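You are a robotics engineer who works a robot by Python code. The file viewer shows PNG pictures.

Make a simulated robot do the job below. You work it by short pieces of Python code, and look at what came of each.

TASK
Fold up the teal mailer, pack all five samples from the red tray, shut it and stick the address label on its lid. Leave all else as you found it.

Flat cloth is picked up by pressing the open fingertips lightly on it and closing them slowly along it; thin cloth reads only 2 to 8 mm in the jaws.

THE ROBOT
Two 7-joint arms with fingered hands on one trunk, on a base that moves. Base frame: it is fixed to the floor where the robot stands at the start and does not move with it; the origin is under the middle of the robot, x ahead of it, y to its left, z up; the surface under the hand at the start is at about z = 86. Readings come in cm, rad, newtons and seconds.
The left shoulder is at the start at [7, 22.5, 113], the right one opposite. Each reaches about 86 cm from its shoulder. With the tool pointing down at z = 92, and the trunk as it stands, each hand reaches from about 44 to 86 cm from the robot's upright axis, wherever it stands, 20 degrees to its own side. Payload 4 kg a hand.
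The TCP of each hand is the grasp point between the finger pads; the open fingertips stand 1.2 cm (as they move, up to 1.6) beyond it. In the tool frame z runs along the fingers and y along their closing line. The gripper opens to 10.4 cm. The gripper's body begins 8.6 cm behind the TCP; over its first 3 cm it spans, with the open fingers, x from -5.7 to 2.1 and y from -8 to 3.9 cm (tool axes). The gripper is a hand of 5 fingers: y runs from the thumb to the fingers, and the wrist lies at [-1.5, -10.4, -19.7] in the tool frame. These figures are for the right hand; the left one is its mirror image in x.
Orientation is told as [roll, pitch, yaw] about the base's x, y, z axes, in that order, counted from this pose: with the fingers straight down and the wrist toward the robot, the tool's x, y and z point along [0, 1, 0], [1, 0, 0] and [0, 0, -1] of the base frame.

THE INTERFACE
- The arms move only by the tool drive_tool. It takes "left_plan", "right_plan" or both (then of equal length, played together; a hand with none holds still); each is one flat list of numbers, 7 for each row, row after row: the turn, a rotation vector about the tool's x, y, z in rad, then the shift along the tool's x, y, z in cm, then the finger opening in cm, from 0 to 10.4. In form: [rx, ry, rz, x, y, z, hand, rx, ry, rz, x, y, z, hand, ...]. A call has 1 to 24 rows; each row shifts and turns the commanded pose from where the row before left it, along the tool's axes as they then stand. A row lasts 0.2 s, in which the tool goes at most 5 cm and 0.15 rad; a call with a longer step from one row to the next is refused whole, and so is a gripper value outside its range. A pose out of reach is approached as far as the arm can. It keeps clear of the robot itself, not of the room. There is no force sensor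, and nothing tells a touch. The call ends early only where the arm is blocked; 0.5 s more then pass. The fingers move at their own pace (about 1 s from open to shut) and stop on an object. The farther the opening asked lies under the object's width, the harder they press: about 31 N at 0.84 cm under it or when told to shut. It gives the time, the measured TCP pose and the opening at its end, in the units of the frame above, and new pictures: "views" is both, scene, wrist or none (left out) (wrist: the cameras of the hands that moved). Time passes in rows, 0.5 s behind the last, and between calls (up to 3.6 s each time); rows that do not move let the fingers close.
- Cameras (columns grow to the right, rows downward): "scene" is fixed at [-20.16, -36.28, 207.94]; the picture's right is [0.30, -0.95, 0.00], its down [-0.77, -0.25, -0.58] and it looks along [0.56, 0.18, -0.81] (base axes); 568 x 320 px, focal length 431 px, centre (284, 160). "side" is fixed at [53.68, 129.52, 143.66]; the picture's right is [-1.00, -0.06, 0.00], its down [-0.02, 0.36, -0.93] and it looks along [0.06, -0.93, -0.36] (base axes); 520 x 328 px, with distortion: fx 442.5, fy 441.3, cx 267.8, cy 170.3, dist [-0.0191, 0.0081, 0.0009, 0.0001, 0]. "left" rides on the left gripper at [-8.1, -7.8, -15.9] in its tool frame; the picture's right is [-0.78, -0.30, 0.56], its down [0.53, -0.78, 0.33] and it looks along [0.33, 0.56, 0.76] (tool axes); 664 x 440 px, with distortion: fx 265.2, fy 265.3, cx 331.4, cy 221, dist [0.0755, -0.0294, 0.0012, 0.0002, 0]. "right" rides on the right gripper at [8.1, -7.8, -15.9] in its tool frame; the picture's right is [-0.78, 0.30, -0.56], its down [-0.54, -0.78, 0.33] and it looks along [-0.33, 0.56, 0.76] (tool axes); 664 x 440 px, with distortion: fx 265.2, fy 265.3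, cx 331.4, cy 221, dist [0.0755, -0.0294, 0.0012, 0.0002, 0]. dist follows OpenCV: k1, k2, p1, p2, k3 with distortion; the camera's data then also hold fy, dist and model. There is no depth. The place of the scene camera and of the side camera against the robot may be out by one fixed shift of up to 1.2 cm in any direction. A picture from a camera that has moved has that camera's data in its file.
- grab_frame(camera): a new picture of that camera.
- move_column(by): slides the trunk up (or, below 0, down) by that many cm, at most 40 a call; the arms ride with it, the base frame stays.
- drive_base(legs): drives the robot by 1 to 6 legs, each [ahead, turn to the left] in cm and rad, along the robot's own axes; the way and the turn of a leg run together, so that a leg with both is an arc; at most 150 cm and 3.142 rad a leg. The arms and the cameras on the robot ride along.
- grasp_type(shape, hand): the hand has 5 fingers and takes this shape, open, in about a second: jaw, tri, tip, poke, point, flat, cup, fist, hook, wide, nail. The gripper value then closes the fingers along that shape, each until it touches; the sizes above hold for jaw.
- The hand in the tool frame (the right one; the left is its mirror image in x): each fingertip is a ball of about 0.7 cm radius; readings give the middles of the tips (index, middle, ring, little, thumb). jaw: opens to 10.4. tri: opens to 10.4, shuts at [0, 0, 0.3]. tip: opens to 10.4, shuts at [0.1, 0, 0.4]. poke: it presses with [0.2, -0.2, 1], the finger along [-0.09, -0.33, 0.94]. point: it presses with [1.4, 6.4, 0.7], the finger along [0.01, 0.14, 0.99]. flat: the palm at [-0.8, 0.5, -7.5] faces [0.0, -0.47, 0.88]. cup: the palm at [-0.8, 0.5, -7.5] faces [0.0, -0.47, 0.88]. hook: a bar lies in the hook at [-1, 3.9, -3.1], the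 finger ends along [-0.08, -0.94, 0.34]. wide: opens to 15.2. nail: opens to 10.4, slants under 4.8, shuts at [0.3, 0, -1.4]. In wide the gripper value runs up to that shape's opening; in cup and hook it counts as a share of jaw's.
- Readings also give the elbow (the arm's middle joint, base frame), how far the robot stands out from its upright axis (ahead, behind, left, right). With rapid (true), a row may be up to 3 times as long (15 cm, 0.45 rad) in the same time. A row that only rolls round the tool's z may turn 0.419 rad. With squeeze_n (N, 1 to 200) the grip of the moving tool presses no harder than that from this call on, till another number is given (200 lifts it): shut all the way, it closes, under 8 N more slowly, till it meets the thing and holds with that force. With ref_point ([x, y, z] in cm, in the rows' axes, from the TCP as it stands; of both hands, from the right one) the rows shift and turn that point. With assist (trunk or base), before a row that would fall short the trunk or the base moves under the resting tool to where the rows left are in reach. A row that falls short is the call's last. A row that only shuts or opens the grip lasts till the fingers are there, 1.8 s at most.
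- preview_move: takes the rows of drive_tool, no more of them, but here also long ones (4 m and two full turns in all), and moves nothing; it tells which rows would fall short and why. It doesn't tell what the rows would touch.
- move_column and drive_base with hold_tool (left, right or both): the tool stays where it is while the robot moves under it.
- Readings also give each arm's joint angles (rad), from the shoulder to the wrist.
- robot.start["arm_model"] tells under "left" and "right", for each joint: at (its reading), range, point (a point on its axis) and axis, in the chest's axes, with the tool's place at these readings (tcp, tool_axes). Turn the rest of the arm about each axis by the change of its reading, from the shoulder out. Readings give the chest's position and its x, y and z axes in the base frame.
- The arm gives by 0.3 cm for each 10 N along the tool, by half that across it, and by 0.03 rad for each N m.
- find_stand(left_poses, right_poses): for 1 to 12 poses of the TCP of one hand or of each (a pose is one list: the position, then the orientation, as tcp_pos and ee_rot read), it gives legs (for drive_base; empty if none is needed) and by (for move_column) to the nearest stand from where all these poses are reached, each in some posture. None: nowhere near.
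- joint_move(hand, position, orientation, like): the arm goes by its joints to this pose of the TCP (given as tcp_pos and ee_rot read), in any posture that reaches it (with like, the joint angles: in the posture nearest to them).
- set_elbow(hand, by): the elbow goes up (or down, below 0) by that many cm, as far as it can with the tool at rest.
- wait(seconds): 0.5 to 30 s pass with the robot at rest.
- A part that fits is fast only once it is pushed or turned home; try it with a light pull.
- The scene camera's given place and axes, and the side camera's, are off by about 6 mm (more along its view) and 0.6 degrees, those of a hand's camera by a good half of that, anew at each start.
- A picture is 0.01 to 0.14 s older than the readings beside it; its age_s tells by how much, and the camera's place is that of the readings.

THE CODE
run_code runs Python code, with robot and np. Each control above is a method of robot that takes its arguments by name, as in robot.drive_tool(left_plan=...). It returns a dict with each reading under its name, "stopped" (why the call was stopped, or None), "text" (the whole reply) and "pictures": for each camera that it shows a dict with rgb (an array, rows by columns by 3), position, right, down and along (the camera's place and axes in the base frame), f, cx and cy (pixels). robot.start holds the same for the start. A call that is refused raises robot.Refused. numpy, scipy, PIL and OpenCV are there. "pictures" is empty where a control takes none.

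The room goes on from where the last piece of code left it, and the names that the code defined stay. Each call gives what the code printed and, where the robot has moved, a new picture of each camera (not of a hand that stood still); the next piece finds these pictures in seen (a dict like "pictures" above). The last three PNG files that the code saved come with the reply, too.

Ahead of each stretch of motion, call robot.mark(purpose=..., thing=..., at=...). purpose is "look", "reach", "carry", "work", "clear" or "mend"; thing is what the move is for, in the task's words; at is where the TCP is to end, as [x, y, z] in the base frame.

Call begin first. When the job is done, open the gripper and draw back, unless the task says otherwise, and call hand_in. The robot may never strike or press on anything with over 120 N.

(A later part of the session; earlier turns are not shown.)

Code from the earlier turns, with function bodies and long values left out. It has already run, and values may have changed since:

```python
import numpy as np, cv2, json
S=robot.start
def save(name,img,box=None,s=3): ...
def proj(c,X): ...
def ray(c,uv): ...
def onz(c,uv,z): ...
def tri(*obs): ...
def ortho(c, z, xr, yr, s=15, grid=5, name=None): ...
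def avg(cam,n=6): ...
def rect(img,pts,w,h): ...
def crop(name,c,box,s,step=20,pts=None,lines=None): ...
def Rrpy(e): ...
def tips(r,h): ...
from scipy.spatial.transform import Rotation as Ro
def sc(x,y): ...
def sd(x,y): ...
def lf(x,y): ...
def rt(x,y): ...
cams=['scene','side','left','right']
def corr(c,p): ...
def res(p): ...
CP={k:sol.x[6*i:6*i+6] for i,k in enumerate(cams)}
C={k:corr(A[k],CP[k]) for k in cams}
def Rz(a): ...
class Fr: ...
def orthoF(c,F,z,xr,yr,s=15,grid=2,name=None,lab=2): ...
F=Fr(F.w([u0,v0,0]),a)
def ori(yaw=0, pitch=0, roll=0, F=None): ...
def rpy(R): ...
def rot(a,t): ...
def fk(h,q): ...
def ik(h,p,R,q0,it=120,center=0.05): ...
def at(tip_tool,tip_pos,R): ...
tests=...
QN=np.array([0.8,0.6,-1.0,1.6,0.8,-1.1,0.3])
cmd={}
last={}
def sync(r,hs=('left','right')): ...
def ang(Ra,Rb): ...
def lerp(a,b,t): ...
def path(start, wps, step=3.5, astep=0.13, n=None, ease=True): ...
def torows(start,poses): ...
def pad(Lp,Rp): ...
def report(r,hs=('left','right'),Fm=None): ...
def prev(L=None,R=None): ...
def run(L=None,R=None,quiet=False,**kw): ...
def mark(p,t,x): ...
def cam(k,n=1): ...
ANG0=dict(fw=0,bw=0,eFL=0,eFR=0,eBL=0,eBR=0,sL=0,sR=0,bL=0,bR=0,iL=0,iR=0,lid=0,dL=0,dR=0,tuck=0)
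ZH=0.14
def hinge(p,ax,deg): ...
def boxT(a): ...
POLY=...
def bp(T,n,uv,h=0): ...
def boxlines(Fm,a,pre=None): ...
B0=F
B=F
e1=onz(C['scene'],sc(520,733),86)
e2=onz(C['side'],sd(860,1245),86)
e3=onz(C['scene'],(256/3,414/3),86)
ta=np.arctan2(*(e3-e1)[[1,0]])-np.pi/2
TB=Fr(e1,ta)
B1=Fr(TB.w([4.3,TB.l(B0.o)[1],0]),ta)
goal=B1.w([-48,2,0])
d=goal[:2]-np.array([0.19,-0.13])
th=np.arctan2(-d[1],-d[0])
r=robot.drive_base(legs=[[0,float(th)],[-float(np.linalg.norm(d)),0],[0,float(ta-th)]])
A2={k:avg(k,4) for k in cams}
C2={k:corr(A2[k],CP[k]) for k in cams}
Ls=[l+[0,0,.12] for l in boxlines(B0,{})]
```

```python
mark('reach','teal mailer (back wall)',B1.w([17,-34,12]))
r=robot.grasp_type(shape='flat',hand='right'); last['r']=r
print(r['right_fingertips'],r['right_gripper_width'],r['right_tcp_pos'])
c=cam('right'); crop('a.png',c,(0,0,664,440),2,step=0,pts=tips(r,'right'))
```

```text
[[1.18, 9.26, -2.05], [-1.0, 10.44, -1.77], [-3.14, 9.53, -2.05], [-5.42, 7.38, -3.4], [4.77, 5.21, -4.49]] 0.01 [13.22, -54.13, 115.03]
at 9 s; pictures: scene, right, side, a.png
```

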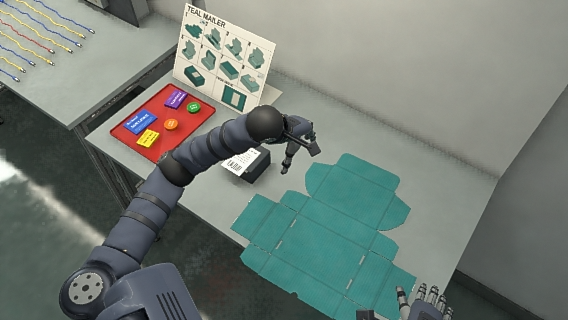

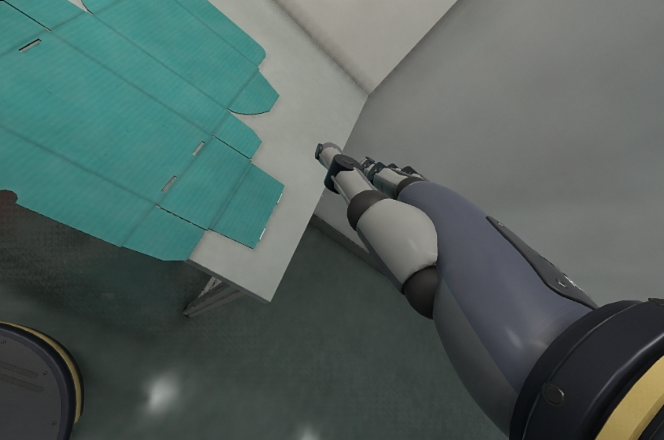

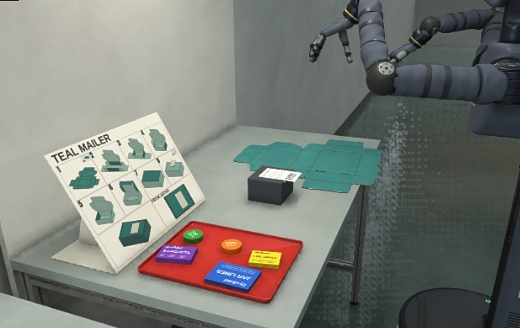

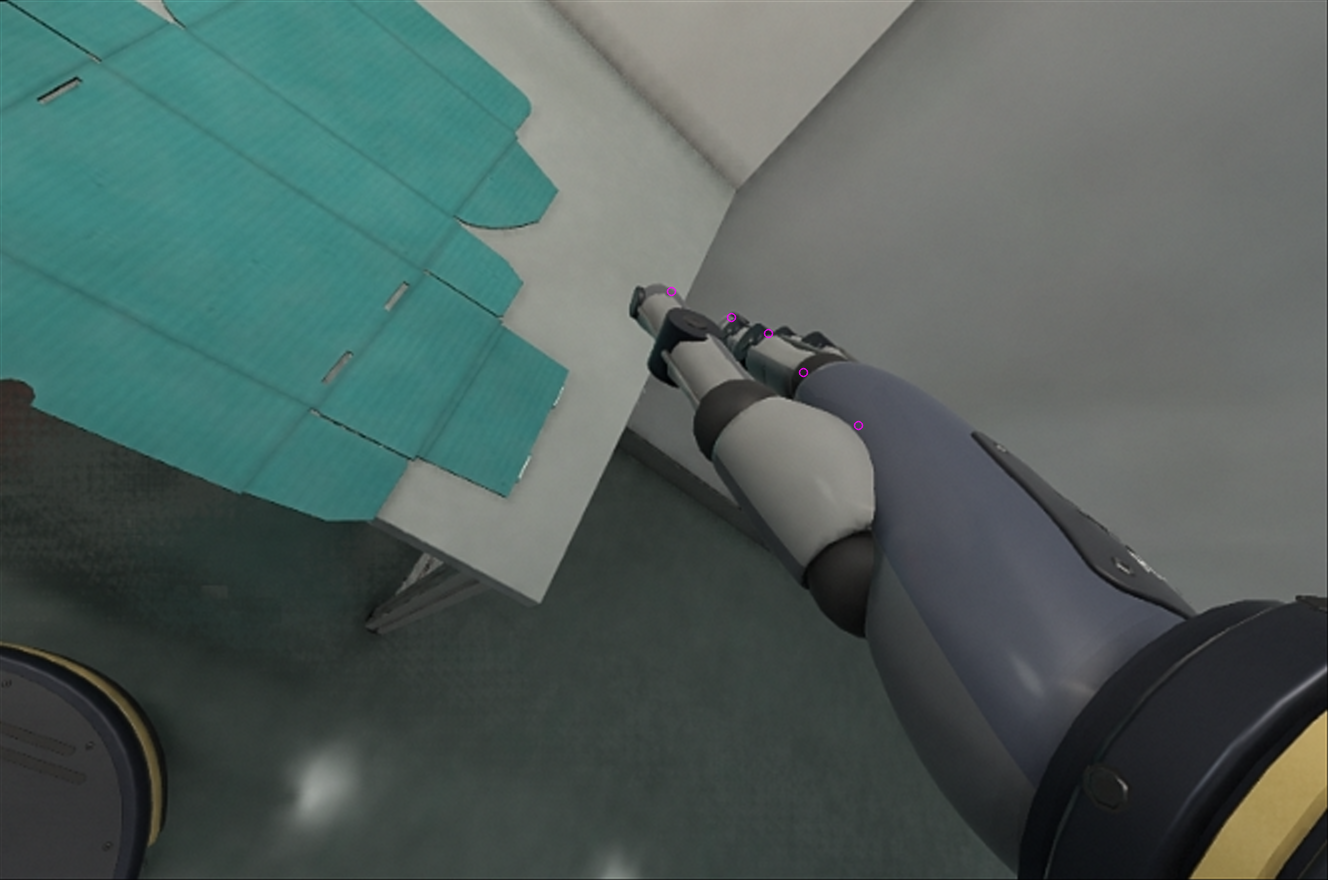

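```python
FM=np.array([-1.0,10.44,-1.77])
def chest(r): return np.array(r['chest position']),np.array(r['chest axes'])
cp_,ca_=chest(last['r']); print(ca_)
def ikw(h,p,R,q0=QN,r=None,center=0.02):
    r=r or last['r']; cp_=np.array(r['chest position']); hd=r['robot x, y, heading'][2]; Rc=Rz(hd)
    q,e,m,el=ik(h,Rc.T@(p-cp_),Rc.T@R,q0,center=center); return q,e,m,Rc@el+cp_
def P_(tool_pt,pos,R,g,Fm): return (Fm.w(pos)-R@np.array(tool_pt,float),R,g)
for yaw,pos in [(80,[19,-8,1]),(75,[19,-8,1]),(80,[18,-24,9])]:
    w=P_(FM,pos,ori(yaw,-10,0,B1),10.4,B1); print(yaw,pos,ikw('right',w[0],w[1]))
q=ikw('right',w[0],w[1])[0]
mark('reach','teal mailer (back wall)',w[0])
r=robot.joint_move(hand='right',position=[float(x) for x in w[0]],orientation=[float(x) for x in rpy(w[1])],like=[float(x) for x in q]); last['r']=r
print(r['stopped'],r['time_s'],r['right_joint angles'],r['chest position']); cmd['right']=w; report(r,['right'],B1)
wl=(B0.w([-1.7,5,3.0]),ori(0,0,0,B0),9.0)
Lp=path(cmd['left'],[wl],step=4.5)
if prev(L=Lp):
    mark('reach','teal mailer (base)',wl[0]); r=run(L=Lp); print(r['left_fingertips'])
```

```text
[[ 0.962 -0.273 -0.   ]
 [ 0.273  0.962  0.   ]
 [ 0.    -0.     1.   ]]
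80 [19, -8, 1] (array([ 0.939,  0.47 , -0.79 ,  0.742,  1.699, -1.264, -1.464]), np.float64(4.728151064637803e-09), np.float64(0.7075480446595915), array([  5.349, -56.048, 106.397]))
75 [19, -8, 1] (array([ 0.867,  0.535, -0.783,  0.917,  1.677, -1.171, -1.315]), np.float64(6.382451253854355e-09), np.float64(0.8359111664585319), array([  2.906, -57.36 , 105.239]))
80 [18, -24, 9] (array([ 1.119,  0.669, -0.819,  0.542,  1.826, -1.545, -1.653]), np.float64(4.66172197902317e-07), np.float64(0.46255934579579305), array([  3.418, -61.379, 112.537]))
None 13.0 [1.103, 0.648, -0.726, 0.534, 1.74, -1.571, -1.648] [-15.7, -12.54, 123.04]
right tcp(B) [ 15.17 -33.66   5.34] err [-0.11 -0.01 -0.1 ] rot err [-0.     0.007  0.001] w 0.01 q [ 1.1   0.65 -0.73  0.53  1.74 -1.57 -1.65]
   tips(B) [[15.61, -24.78, 9.01], [18.0, -23.89, 9.15], [20.05, -25.2, 9.39], [21.86, -27.81, 10.15], [12.08, -28.33, 10.98]]
PREVIEW(10 rows): every row is in reach
left fingertips at the last pose, as now bent (base frame): [[42.3, -27.5, 88.8], [42.7, -25.8, 88.7], [43.2, -24.2, 89.1], [43.2, -22.7, 91.0], [31.0, -24.3, 88.9]]
t 15.5
left tcp(B) [-1.64  4.86  2.94] err [ 0.06 -0.14 -0.06] rot err [ 0.004 -0.005 -0.004] w 8.82 q [ 1.08  0.37 -1.43  1.76  0.47 -1.49  1.4 ]
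   tips(B) [[3.52, 4.24, 2.52], [3.59, 6.03, 2.6], [3.73, 7.51, 2.99], [3.45, 9.08, 4.6], [-6.95, 4.85, 2.64]]
[[-0.6, 5.16, 0.44], [1.19, 5.22, 0.37], [2.67, 5.36, -0.01], [4.25, 5.08, -1.62], [-0.03, -5.31, 0.27]]
at 15 s; pictures: scene, right, left, side
```

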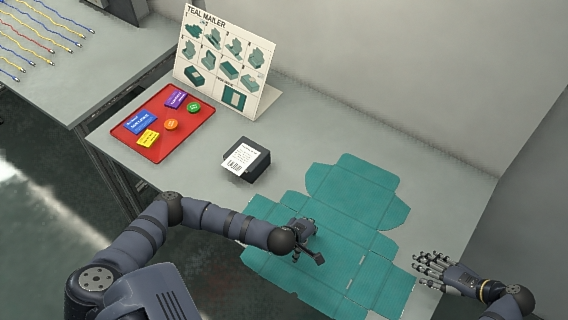

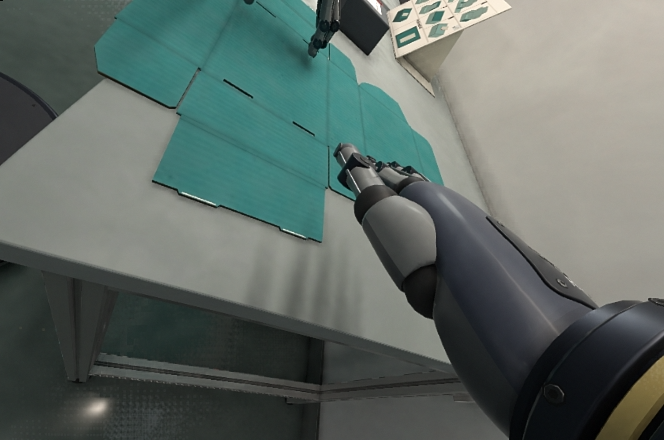

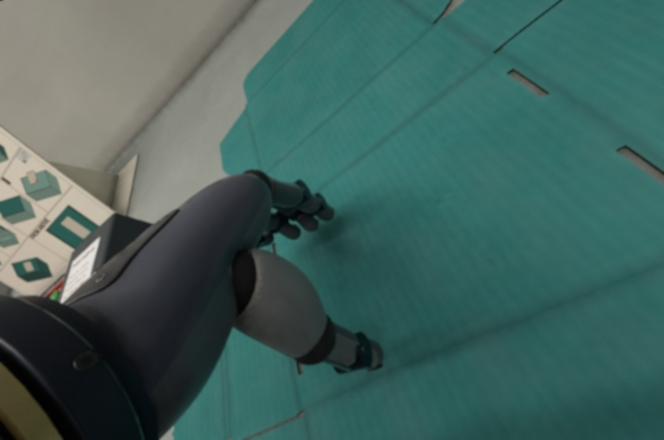

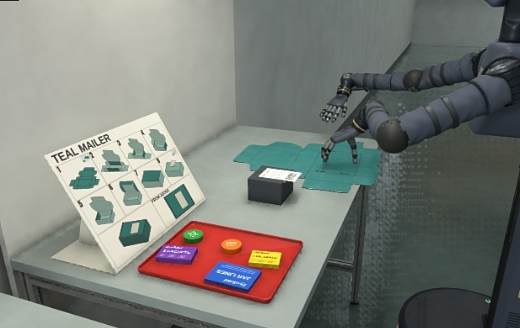

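```python
RL=ori(0,-0.7,0,B0)
mark('work','teal mailer (hold the base down)',B0.w([-1.5,5,1.2]))
r=run(L=[(B0.w([-1.55,5,2.1]),RL,9.0),(B0.w([-1.5,5,1.55]),RL,9.0),(B0.w([-1.5,5,1.2]),RL,9.0)]); print(r['left_fingertips'])
Ls=[l+[0,0,.12] for l in boxlines(B0,{})]
T5=tips(r,'left')
crop('a.png',cam('left',3),(230,150,430,400),5,step=0,pts=T5)
crop('b.png',cam('side',3),(300,60,400,190),10,step=0,pts=list(T5)+list(tips(r,'right')))
crop('c.png',cam('right',3),(200,0,400,120),6,step=0,pts=T5)
```

```text
t 16.4
left tcp(B) [-1.35  4.98  1.34] err [ 0.15 -0.02  0.14] rot err [-0.003 -0.004 -0.001] w 8.8 q [ 1.05  0.37 -1.44  1.73  0.43 -1.46  1.41]
   tips(B) [[3.82, 4.37, 0.98], [3.88, 6.16, 1.05], [4.01, 7.64, 1.43], [3.71, 9.23, 3.03], [-6.65, 4.95, 0.99]]
[[-0.6, 5.16, 0.44], [1.19, 5.22, 0.37], [2.67, 5.36, -0.01], [4.25, 5.08, -1.62], [-0.03, -5.31, 0.27]]
at 16 s; pictures: scene, left, side, a.png, b.png, c.png
```

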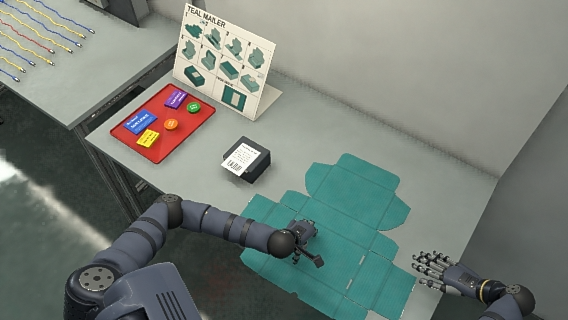

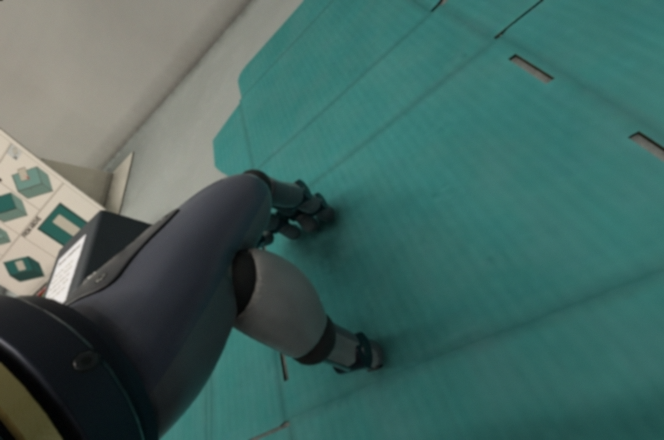

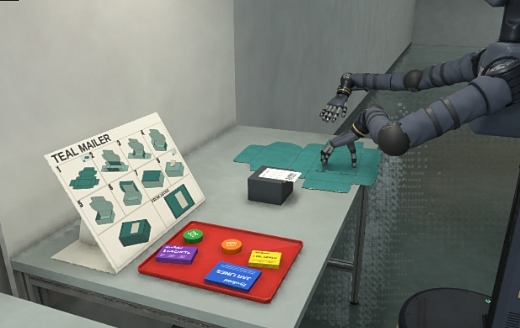

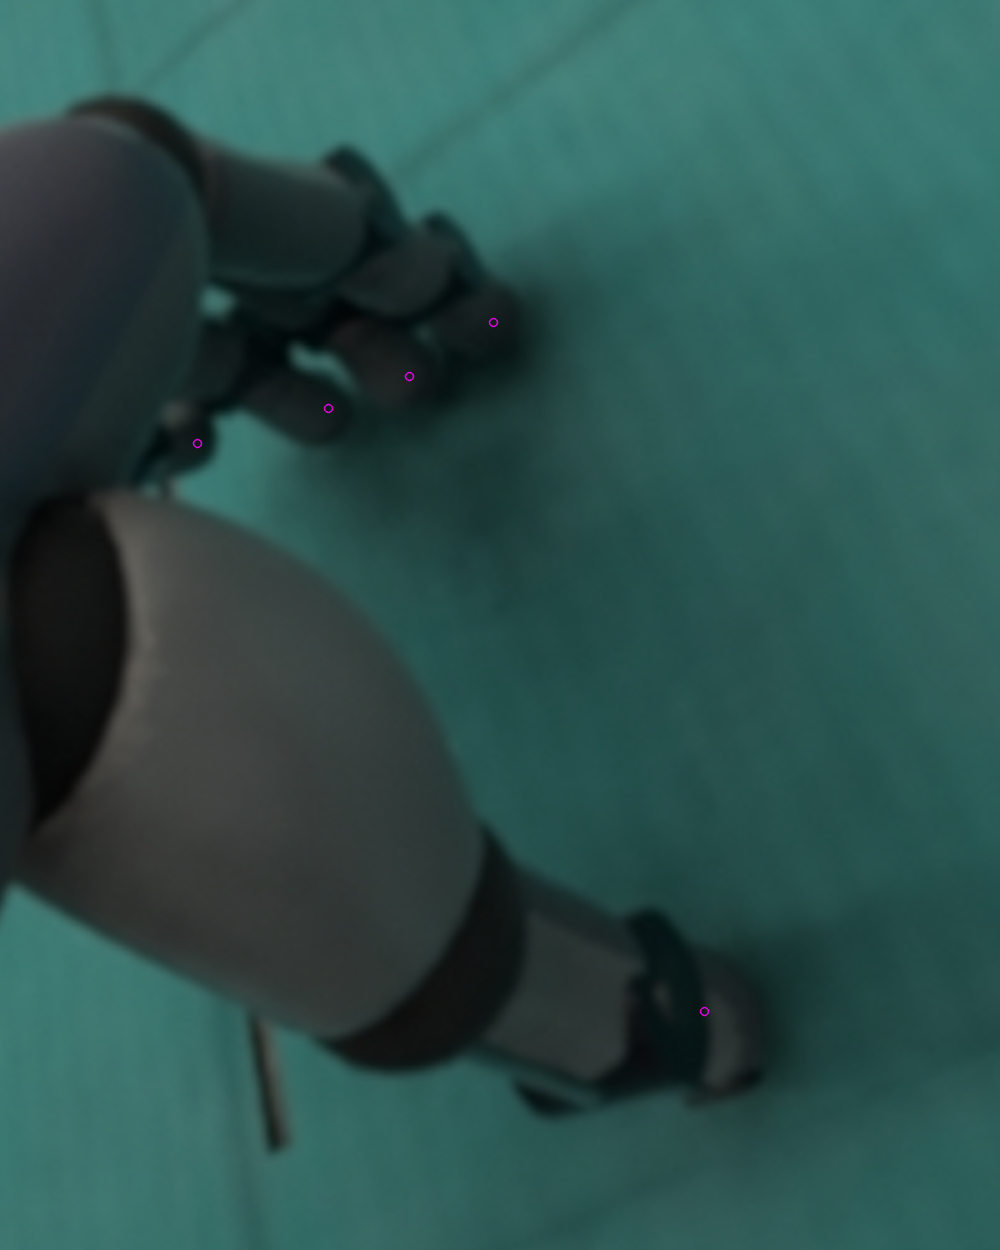

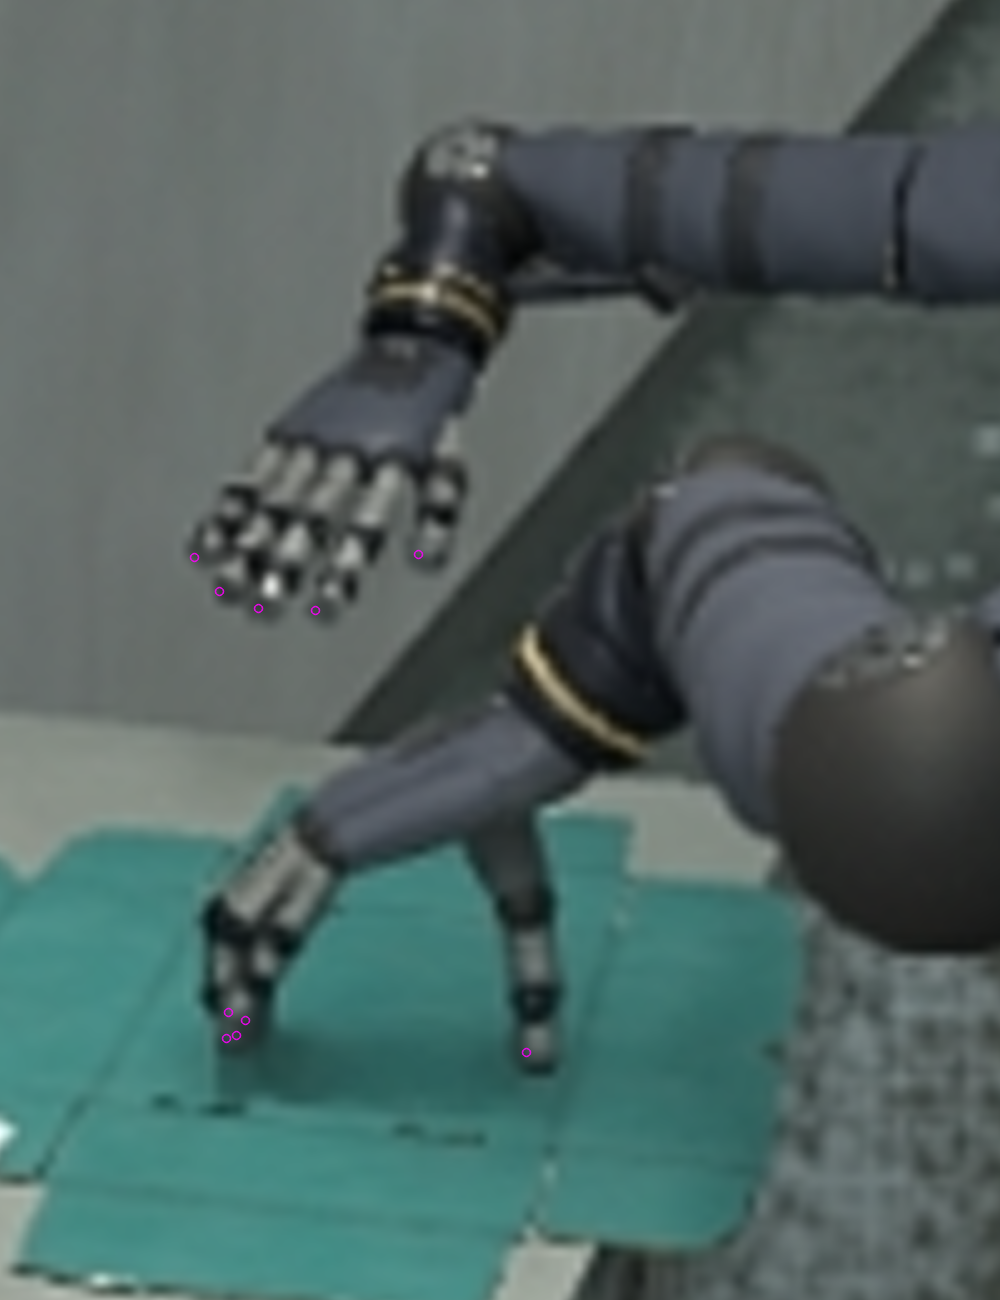

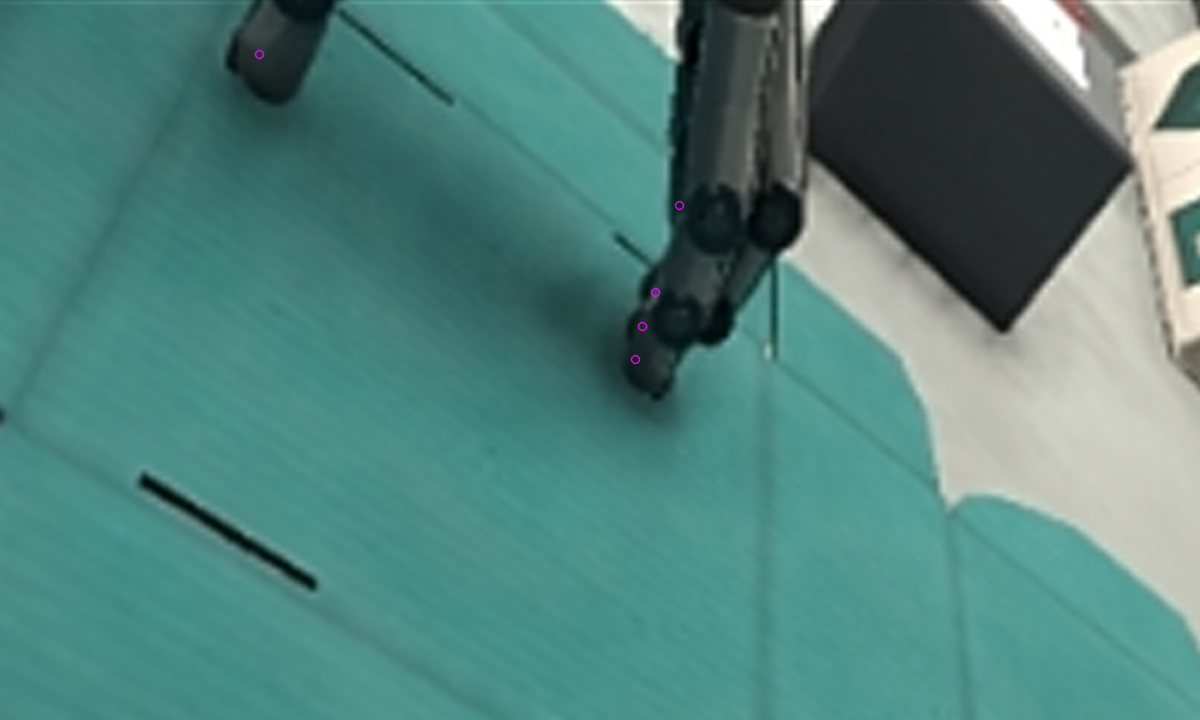

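```python
r=run(L=[(B0.w([-1.5,5,0.95]),RL,9.0)]); print(r['left_fingertips'])
def fkw(h,r):
    ca=np.array(r['chest axes']).T; p,R,pts,_=fk(h,np.array(r[h+'_joint angles'])); return np.array(r['chest position'])+ca@p
print(B0.l(fkw('left',r)))
```

```text
t 16.8
left tcp(B) [-1.32  4.95  1.32] err [ 0.18 -0.05  0.37] rot err [-0.001 -0.009 -0.002] w 8.8 q [ 1.04  0.37 -1.44  1.73  0.42 -1.46  1.42]
   tips(B) [[3.84, 4.34, 0.99], [3.91, 6.13, 1.06], [4.04, 7.61, 1.44], [3.73, 9.2, 3.04], [-6.63, 4.94, 0.94]]
[[-0.6, 5.16, 0.44], [1.19, 5.22, 0.37], [2.67, 5.36, -0.01], [4.25, 5.08, -1.62], [-0.03, -5.31, 0.27]]
[-1.484  4.919  1.317]
at 17 s; pictures: scene, side
```

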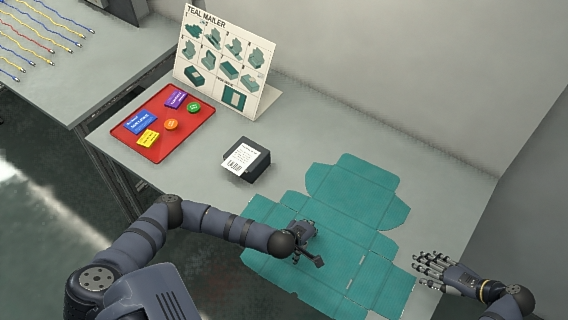

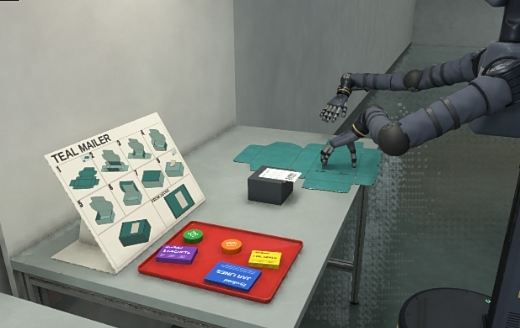

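```python
B1=Fr(TB.w([3.9,TB.l(B0.o)[1],0]),np.radians(-17.25))
wl=(B1.w([-1.6,5,1.03]),ori(0,-0.7,0,B1),9.0)
mark('carry','teal mailer (draw it to the table edge)',wl[0])
B=B1
r=run(L=path(cmd['left'],[wl],step=1.3))
def show(a={},Fm=None,pre=None,boxes=None,ks=('scene','side','right'),n=2,extra=[]):
    Fm=Fm or B; Ls=boxlines(Fm,a,pre)+extra
    bx={'scene':((200,130,440,320),5),'side':((215,40,425,230),6),'right':((0,0,664,440),2),'left':((0,0,664,440),2)}
    bx.update(boxes or {})
    for nm,k in zip('abc',ks):
        c=cam(k,n); last[k]=c; crop(nm+'.png',c,*bx[k],step=0,lines=Ls if a is not None else None)
show()
```

```text
t 18.9
left tcp(B) [-1.4   5.03  1.37] err [0.2  0.03 0.34] rot err [-0.001 -0.005  0.004] w 9.34 q [ 0.99  0.44 -1.5   2.    0.36 -1.57  1.49]
   tips(B) [[3.77, 4.45, 1.02], [3.97, 6.14, 1.01], [3.94, 7.72, 1.47], [3.63, 9.3, 3.07], [-6.66, 5.0, 0.82]]
at 19 s; pictures: scene, left, side, a.png, b.png, c.png
```

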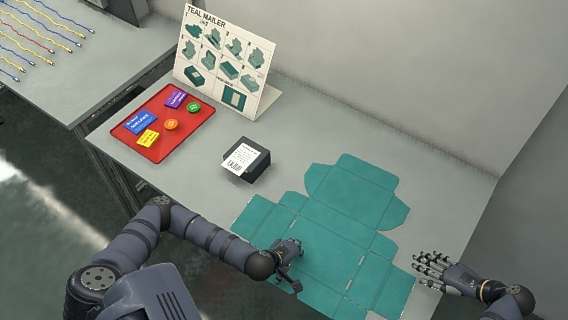

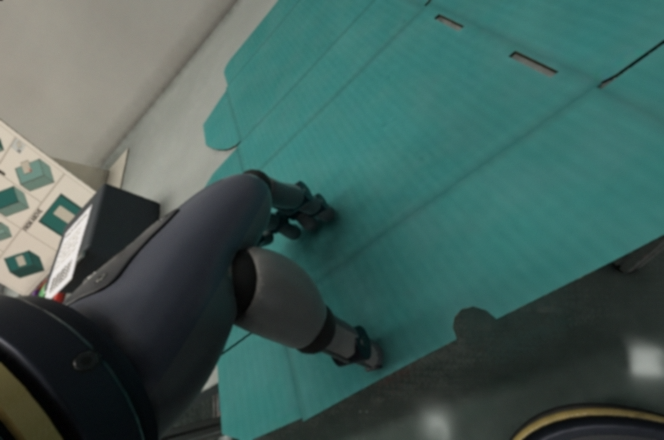

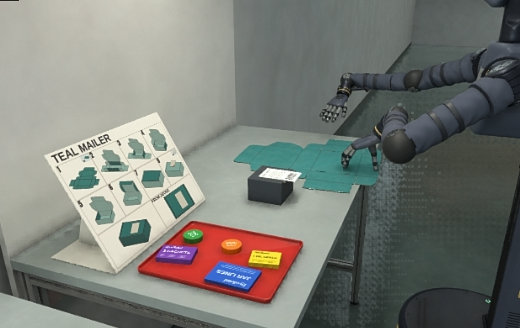

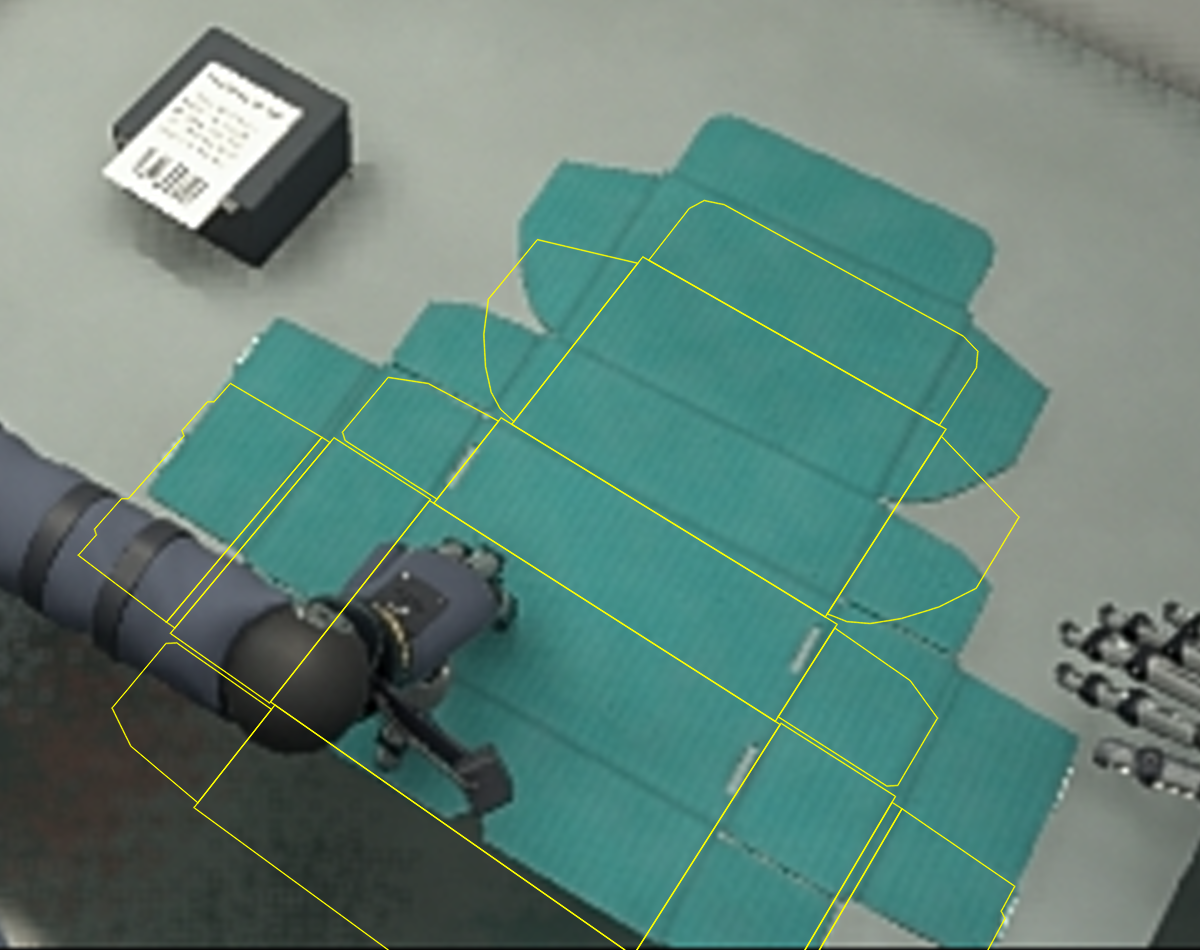

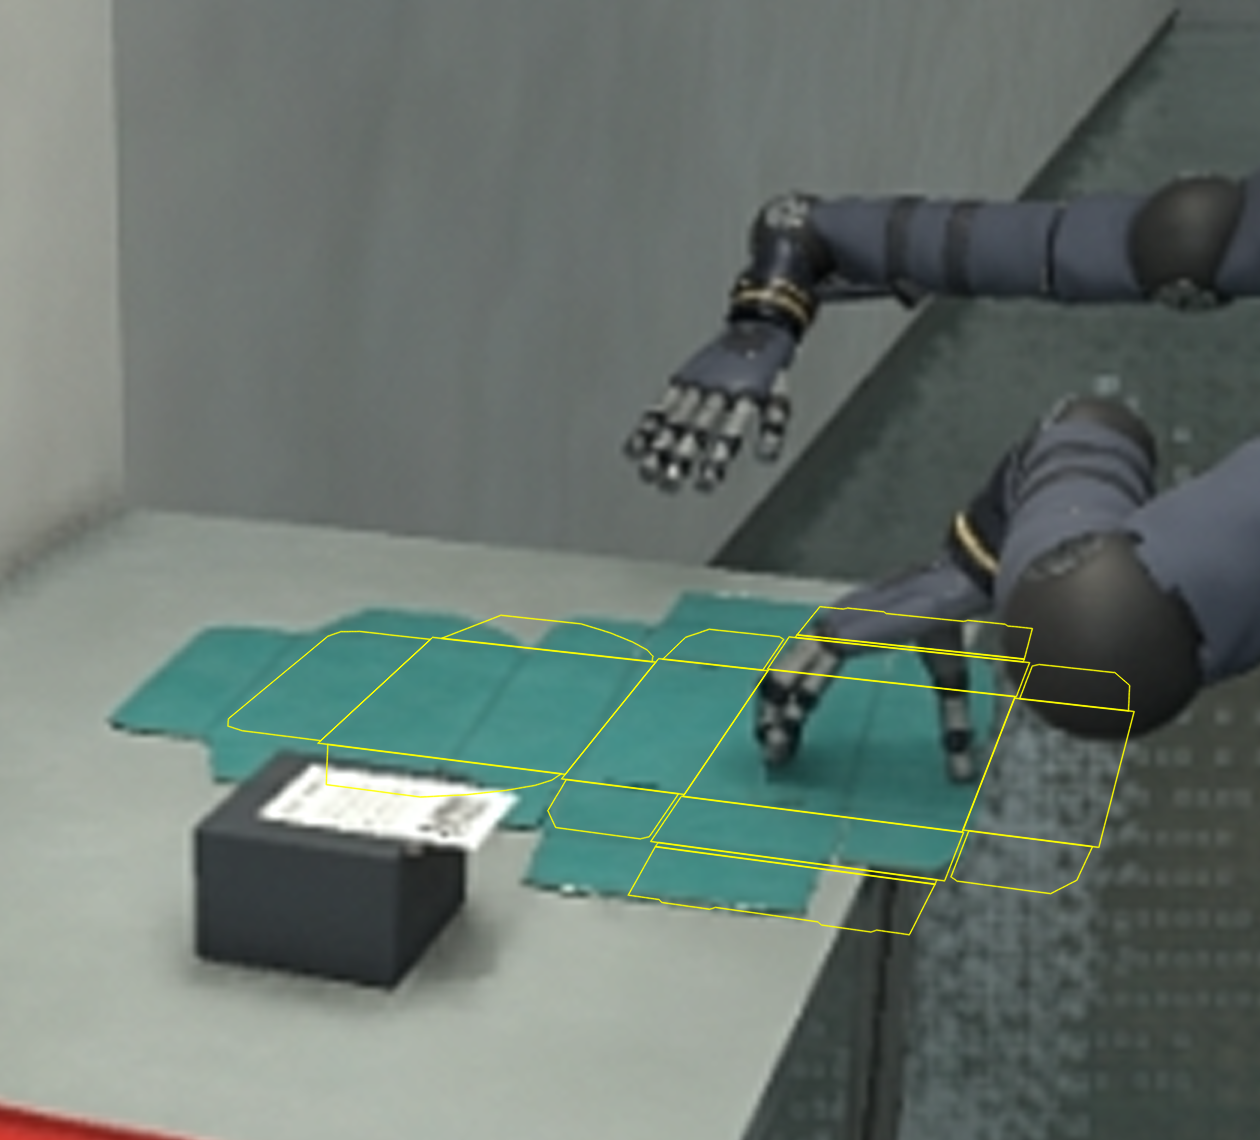

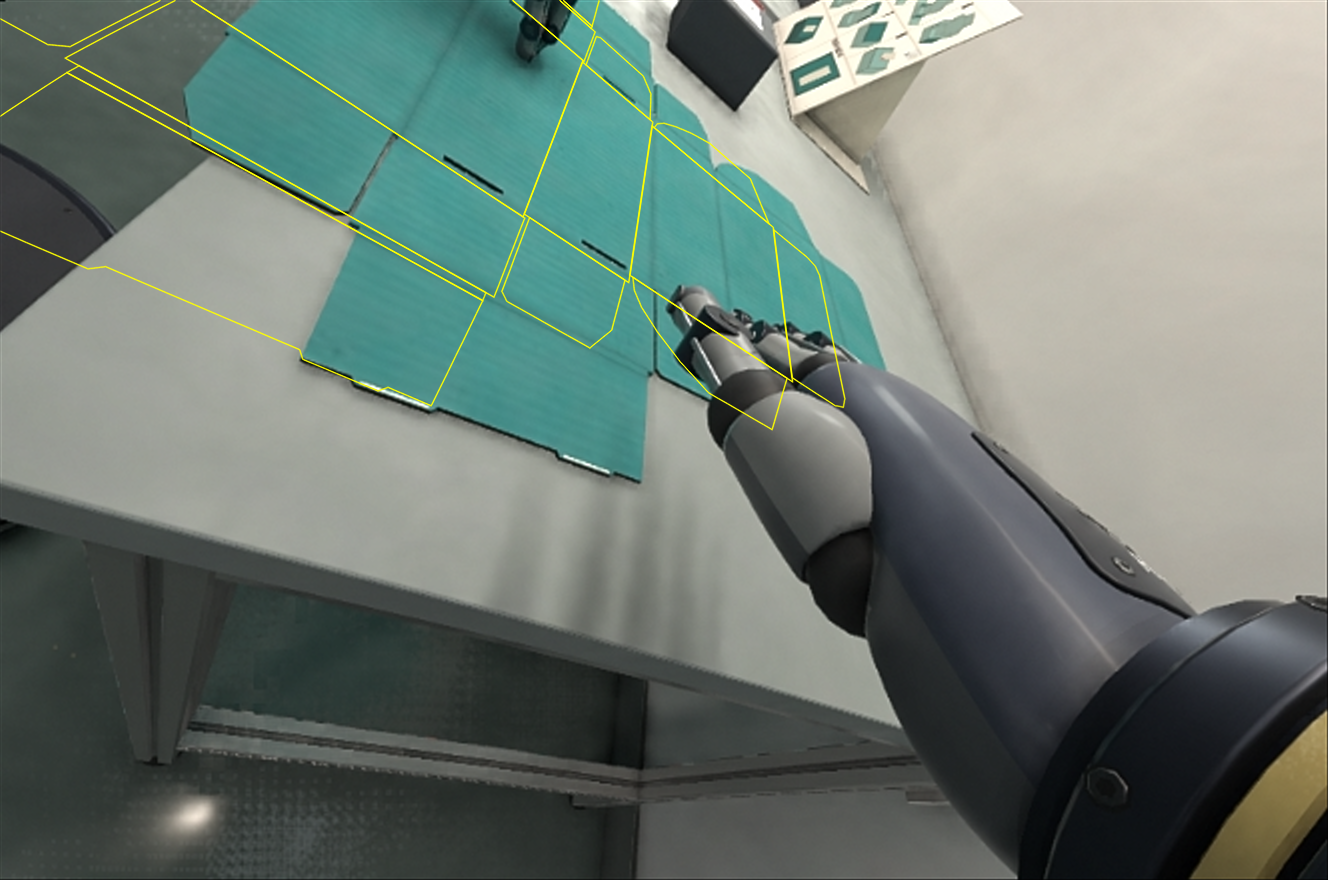

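```python
B=B0
p0,Rr,g=cmd['left']
wl=(B.w([2.4,5,1.03]),ori(0,-0.7,0,B),8.4)
Lp=path(cmd['left'],[(p0+[0,0,1.2],Rr,g),(wl[0]+[0,0,1.2],wl[1],8.4)],step=2.5)+[(wl[0]+[0,0,.5],wl[1],8.4),wl]
FMR=(FM+np.array([-3.14,9.53,-2.05]))/2   # between middle and ring tips
def fwpt(th,r=5.6,v=-4,off=0.82):
    t=np.radians(th); return [-8.17-r*np.cos(t)-off*np.sin(t),v,ZH+r*np.sin(t)-off*np.cos(t)]
Rf=ori(23,-12,0,B)
Rp=path(cmd['right'],[P_(FMR,[0,-22,9],ori(55,-10,0,B),10.4,B),P_(FMR,[-16,-10,6],ori(30,-12,0,B),10.4,B),P_(FMR,[-18.5,-5,1],Rf,10.4,B),P_(FMR,[-17.5,-4,-2.3],Rf,10.4,B),P_(FMR,[-14.2,-4,-2.3],Rf,10.4,B)],step=4)
print(ikw('right',Rp[-1][0],Rp[-1][1]))
if prev(L=Lp,R=Rp):
    mark('reach','teal mailer (front wall)',Rp[-1][0]); r=run(L=Lp,R=Rp); show(ks=('left','side','right'))
```

```text
(array([ 0.005,  0.842, -1.046,  2.301, -0.285, -0.95 ,  0.972]), np.float64(1.1416965412552051e-07), np.float64(0.21255857673653544), array([-20.438, -59.011,  99.821]))
PREVIEW(15 rows): right hand would fall short: row 11 (row 11: joint 4 at its end (1 is at the shoulder); short by 3.3 cm and 0.052 rad; another posture of the arm reaches the last pose; with assist the robot looks for a place from which the rows are in reach)
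left fingertips at the last pose, as now bent (base frame): [[45.7, -28.2, 86.8], [46.2, -26.6, 86.8], [46.5, -25.0, 87.2], [46.6, -23.4, 88.8], [35.6, -25.3, 86.7]]
right fingertips at the last pose, as now bent (base frame): [[21.3, -28.5, 83.9], [22.9, -30.4, 83.9], [22.4, -32.7, 84.1], [20.4, -35.3, 84.8], [16.6, -26.3, 85.5]]
at 19 s; pictures: scene, side
```

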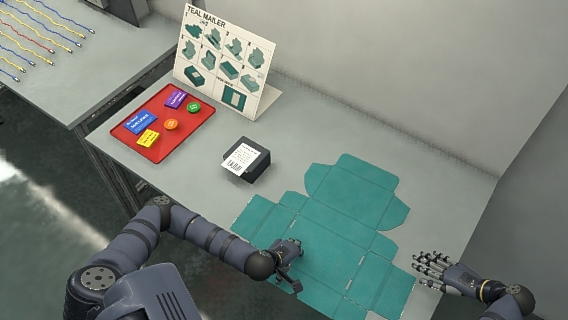

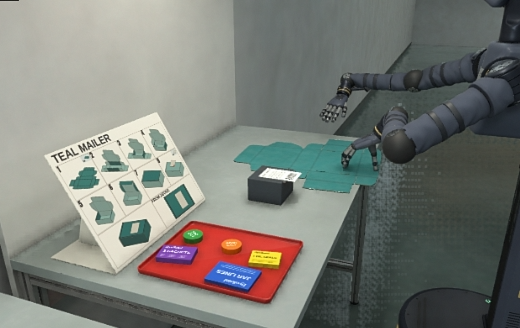

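```python
FR_=np.array([-3.14,9.53,-2.05])
Rf=ori(35,-20,0,B)
Rp=path(cmd['right'],[P_(FR_,[0,-22,8],ori(62,-12,0,B),10.4,B),P_(FR_,[-14,-11,4],ori(48,-18,0,B),10.4,B),P_(FR_,[-17.8,-6.5,1],ori(42,-20,0,B),10.4,B),P_(FR_,[-17.3,-5,-2.0],Rf,10.4,B),P_(FR_,[-13.9,-4.5,-2.0],Rf,10.4,B)],step=3.5)
for w in Rp[-7:]: print(B.l(w[0]+last['r']['right_fingertips']@w[1].T).round(1).tolist())
if prev(L=Lp,R=Rp):
    mark('reach','teal mailer (front wall)',Rp[-1][0]); r=run(L=Lp,R=Rp); show(ks=('left','side','right'))
```

```text
[[-14.5, -10.7, 4.9], [-12.0, -11.1, 5.1], [-10.9, -13.3, 5.3], [-10.6, -16.5, 5.8], [-19.5, -12.2, 6.2]]
[[-16.8, -8.7, 4.2], [-14.3, -9.2, 4.5], [-13.3, -11.5, 4.6], [-13.2, -14.7, 5.0], [-21.8, -10.1, 5.5]]
[[-18.6, -6.6, 3.0], [-16.1, -7.2, 3.2], [-15.2, -9.4, 3.3], [-15.2, -12.7, 3.8], [-23.7, -7.7, 4.2]]
[[-20.2, -4.3, 1.6], [-17.8, -5.1, 1.9], [-16.9, -7.4, 2.0], [-17.1, -10.6, 2.4], [-25.3, -5.2, 2.7]]
[[-20.3, -2.5, -0.6], [-18.0, -3.4, -0.3], [-17.3, -5.8, -0.2], [-17.8, -9.0, 0.2], [-25.5, -2.9, 0.5]]
[[-18.3, -1.4, -1.9], [-16.0, -2.5, -1.7], [-15.5, -4.9, -1.6], [-16.1, -8.0, -1.2], [-23.5, -1.5, -0.8]]
[[-16.5, -1.1, -1.9], [-14.2, -2.2, -1.7], [-13.7, -4.6, -1.6], [-14.4, -7.8, -1.2], [-21.8, -1.3, -0.8]]
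PREVIEW(15 rows): every row is in reach
left fingertips at the last pose, as now bent (base frame): [[45.7, -28.2, 86.8], [46.2, -26.6, 86.8], [46.5, -25.0, 87.2], [46.6, -23.4, 88.8], [35.6, -25.3, 86.7]]
right fingertips at the last pose, as now bent (base frame): [[20.9, -28.2, 84.1], [22.9, -29.7, 84.3], [22.9, -32.1, 84.4], [21.4, -35.1, 84.8], [15.7, -27.1, 85.2]]
t 22.5
left tcp(B) [2.42 4.88 1.46] err [ 0.02 -0.12  0.43] rot err [0.001 0.003 0.002] w 8.45 q [ 1.09  0.33 -1.42  1.59  0.48 -1.38  1.34]
   tips(B) [[7.14, 4.24, 1.11], [7.21, 6.01, 1.13], [7.33, 7.55, 1.5], [7.33, 9.15, 3.04], [-2.41, 4.9, 1.03]]
right tcp(B) [-22.45  -6.66  -7.18] err [0.01 0.01 0.01] rot err [0.    0.003 0.006] w 0.01 q [-0.43  0.63 -0.44  2.2   0.29 -0.53  0.02]
   tips(B) [[-16.53, -1.17, -2.06], [-14.33, -2.09, -1.78], [-13.74, -4.45, -1.7], [-14.36, -7.74, -1.21], [-21.76, -1.27, -0.82]]
at 23 s; pictures: scene, right, left, side, a.png, b.png, c.png
```

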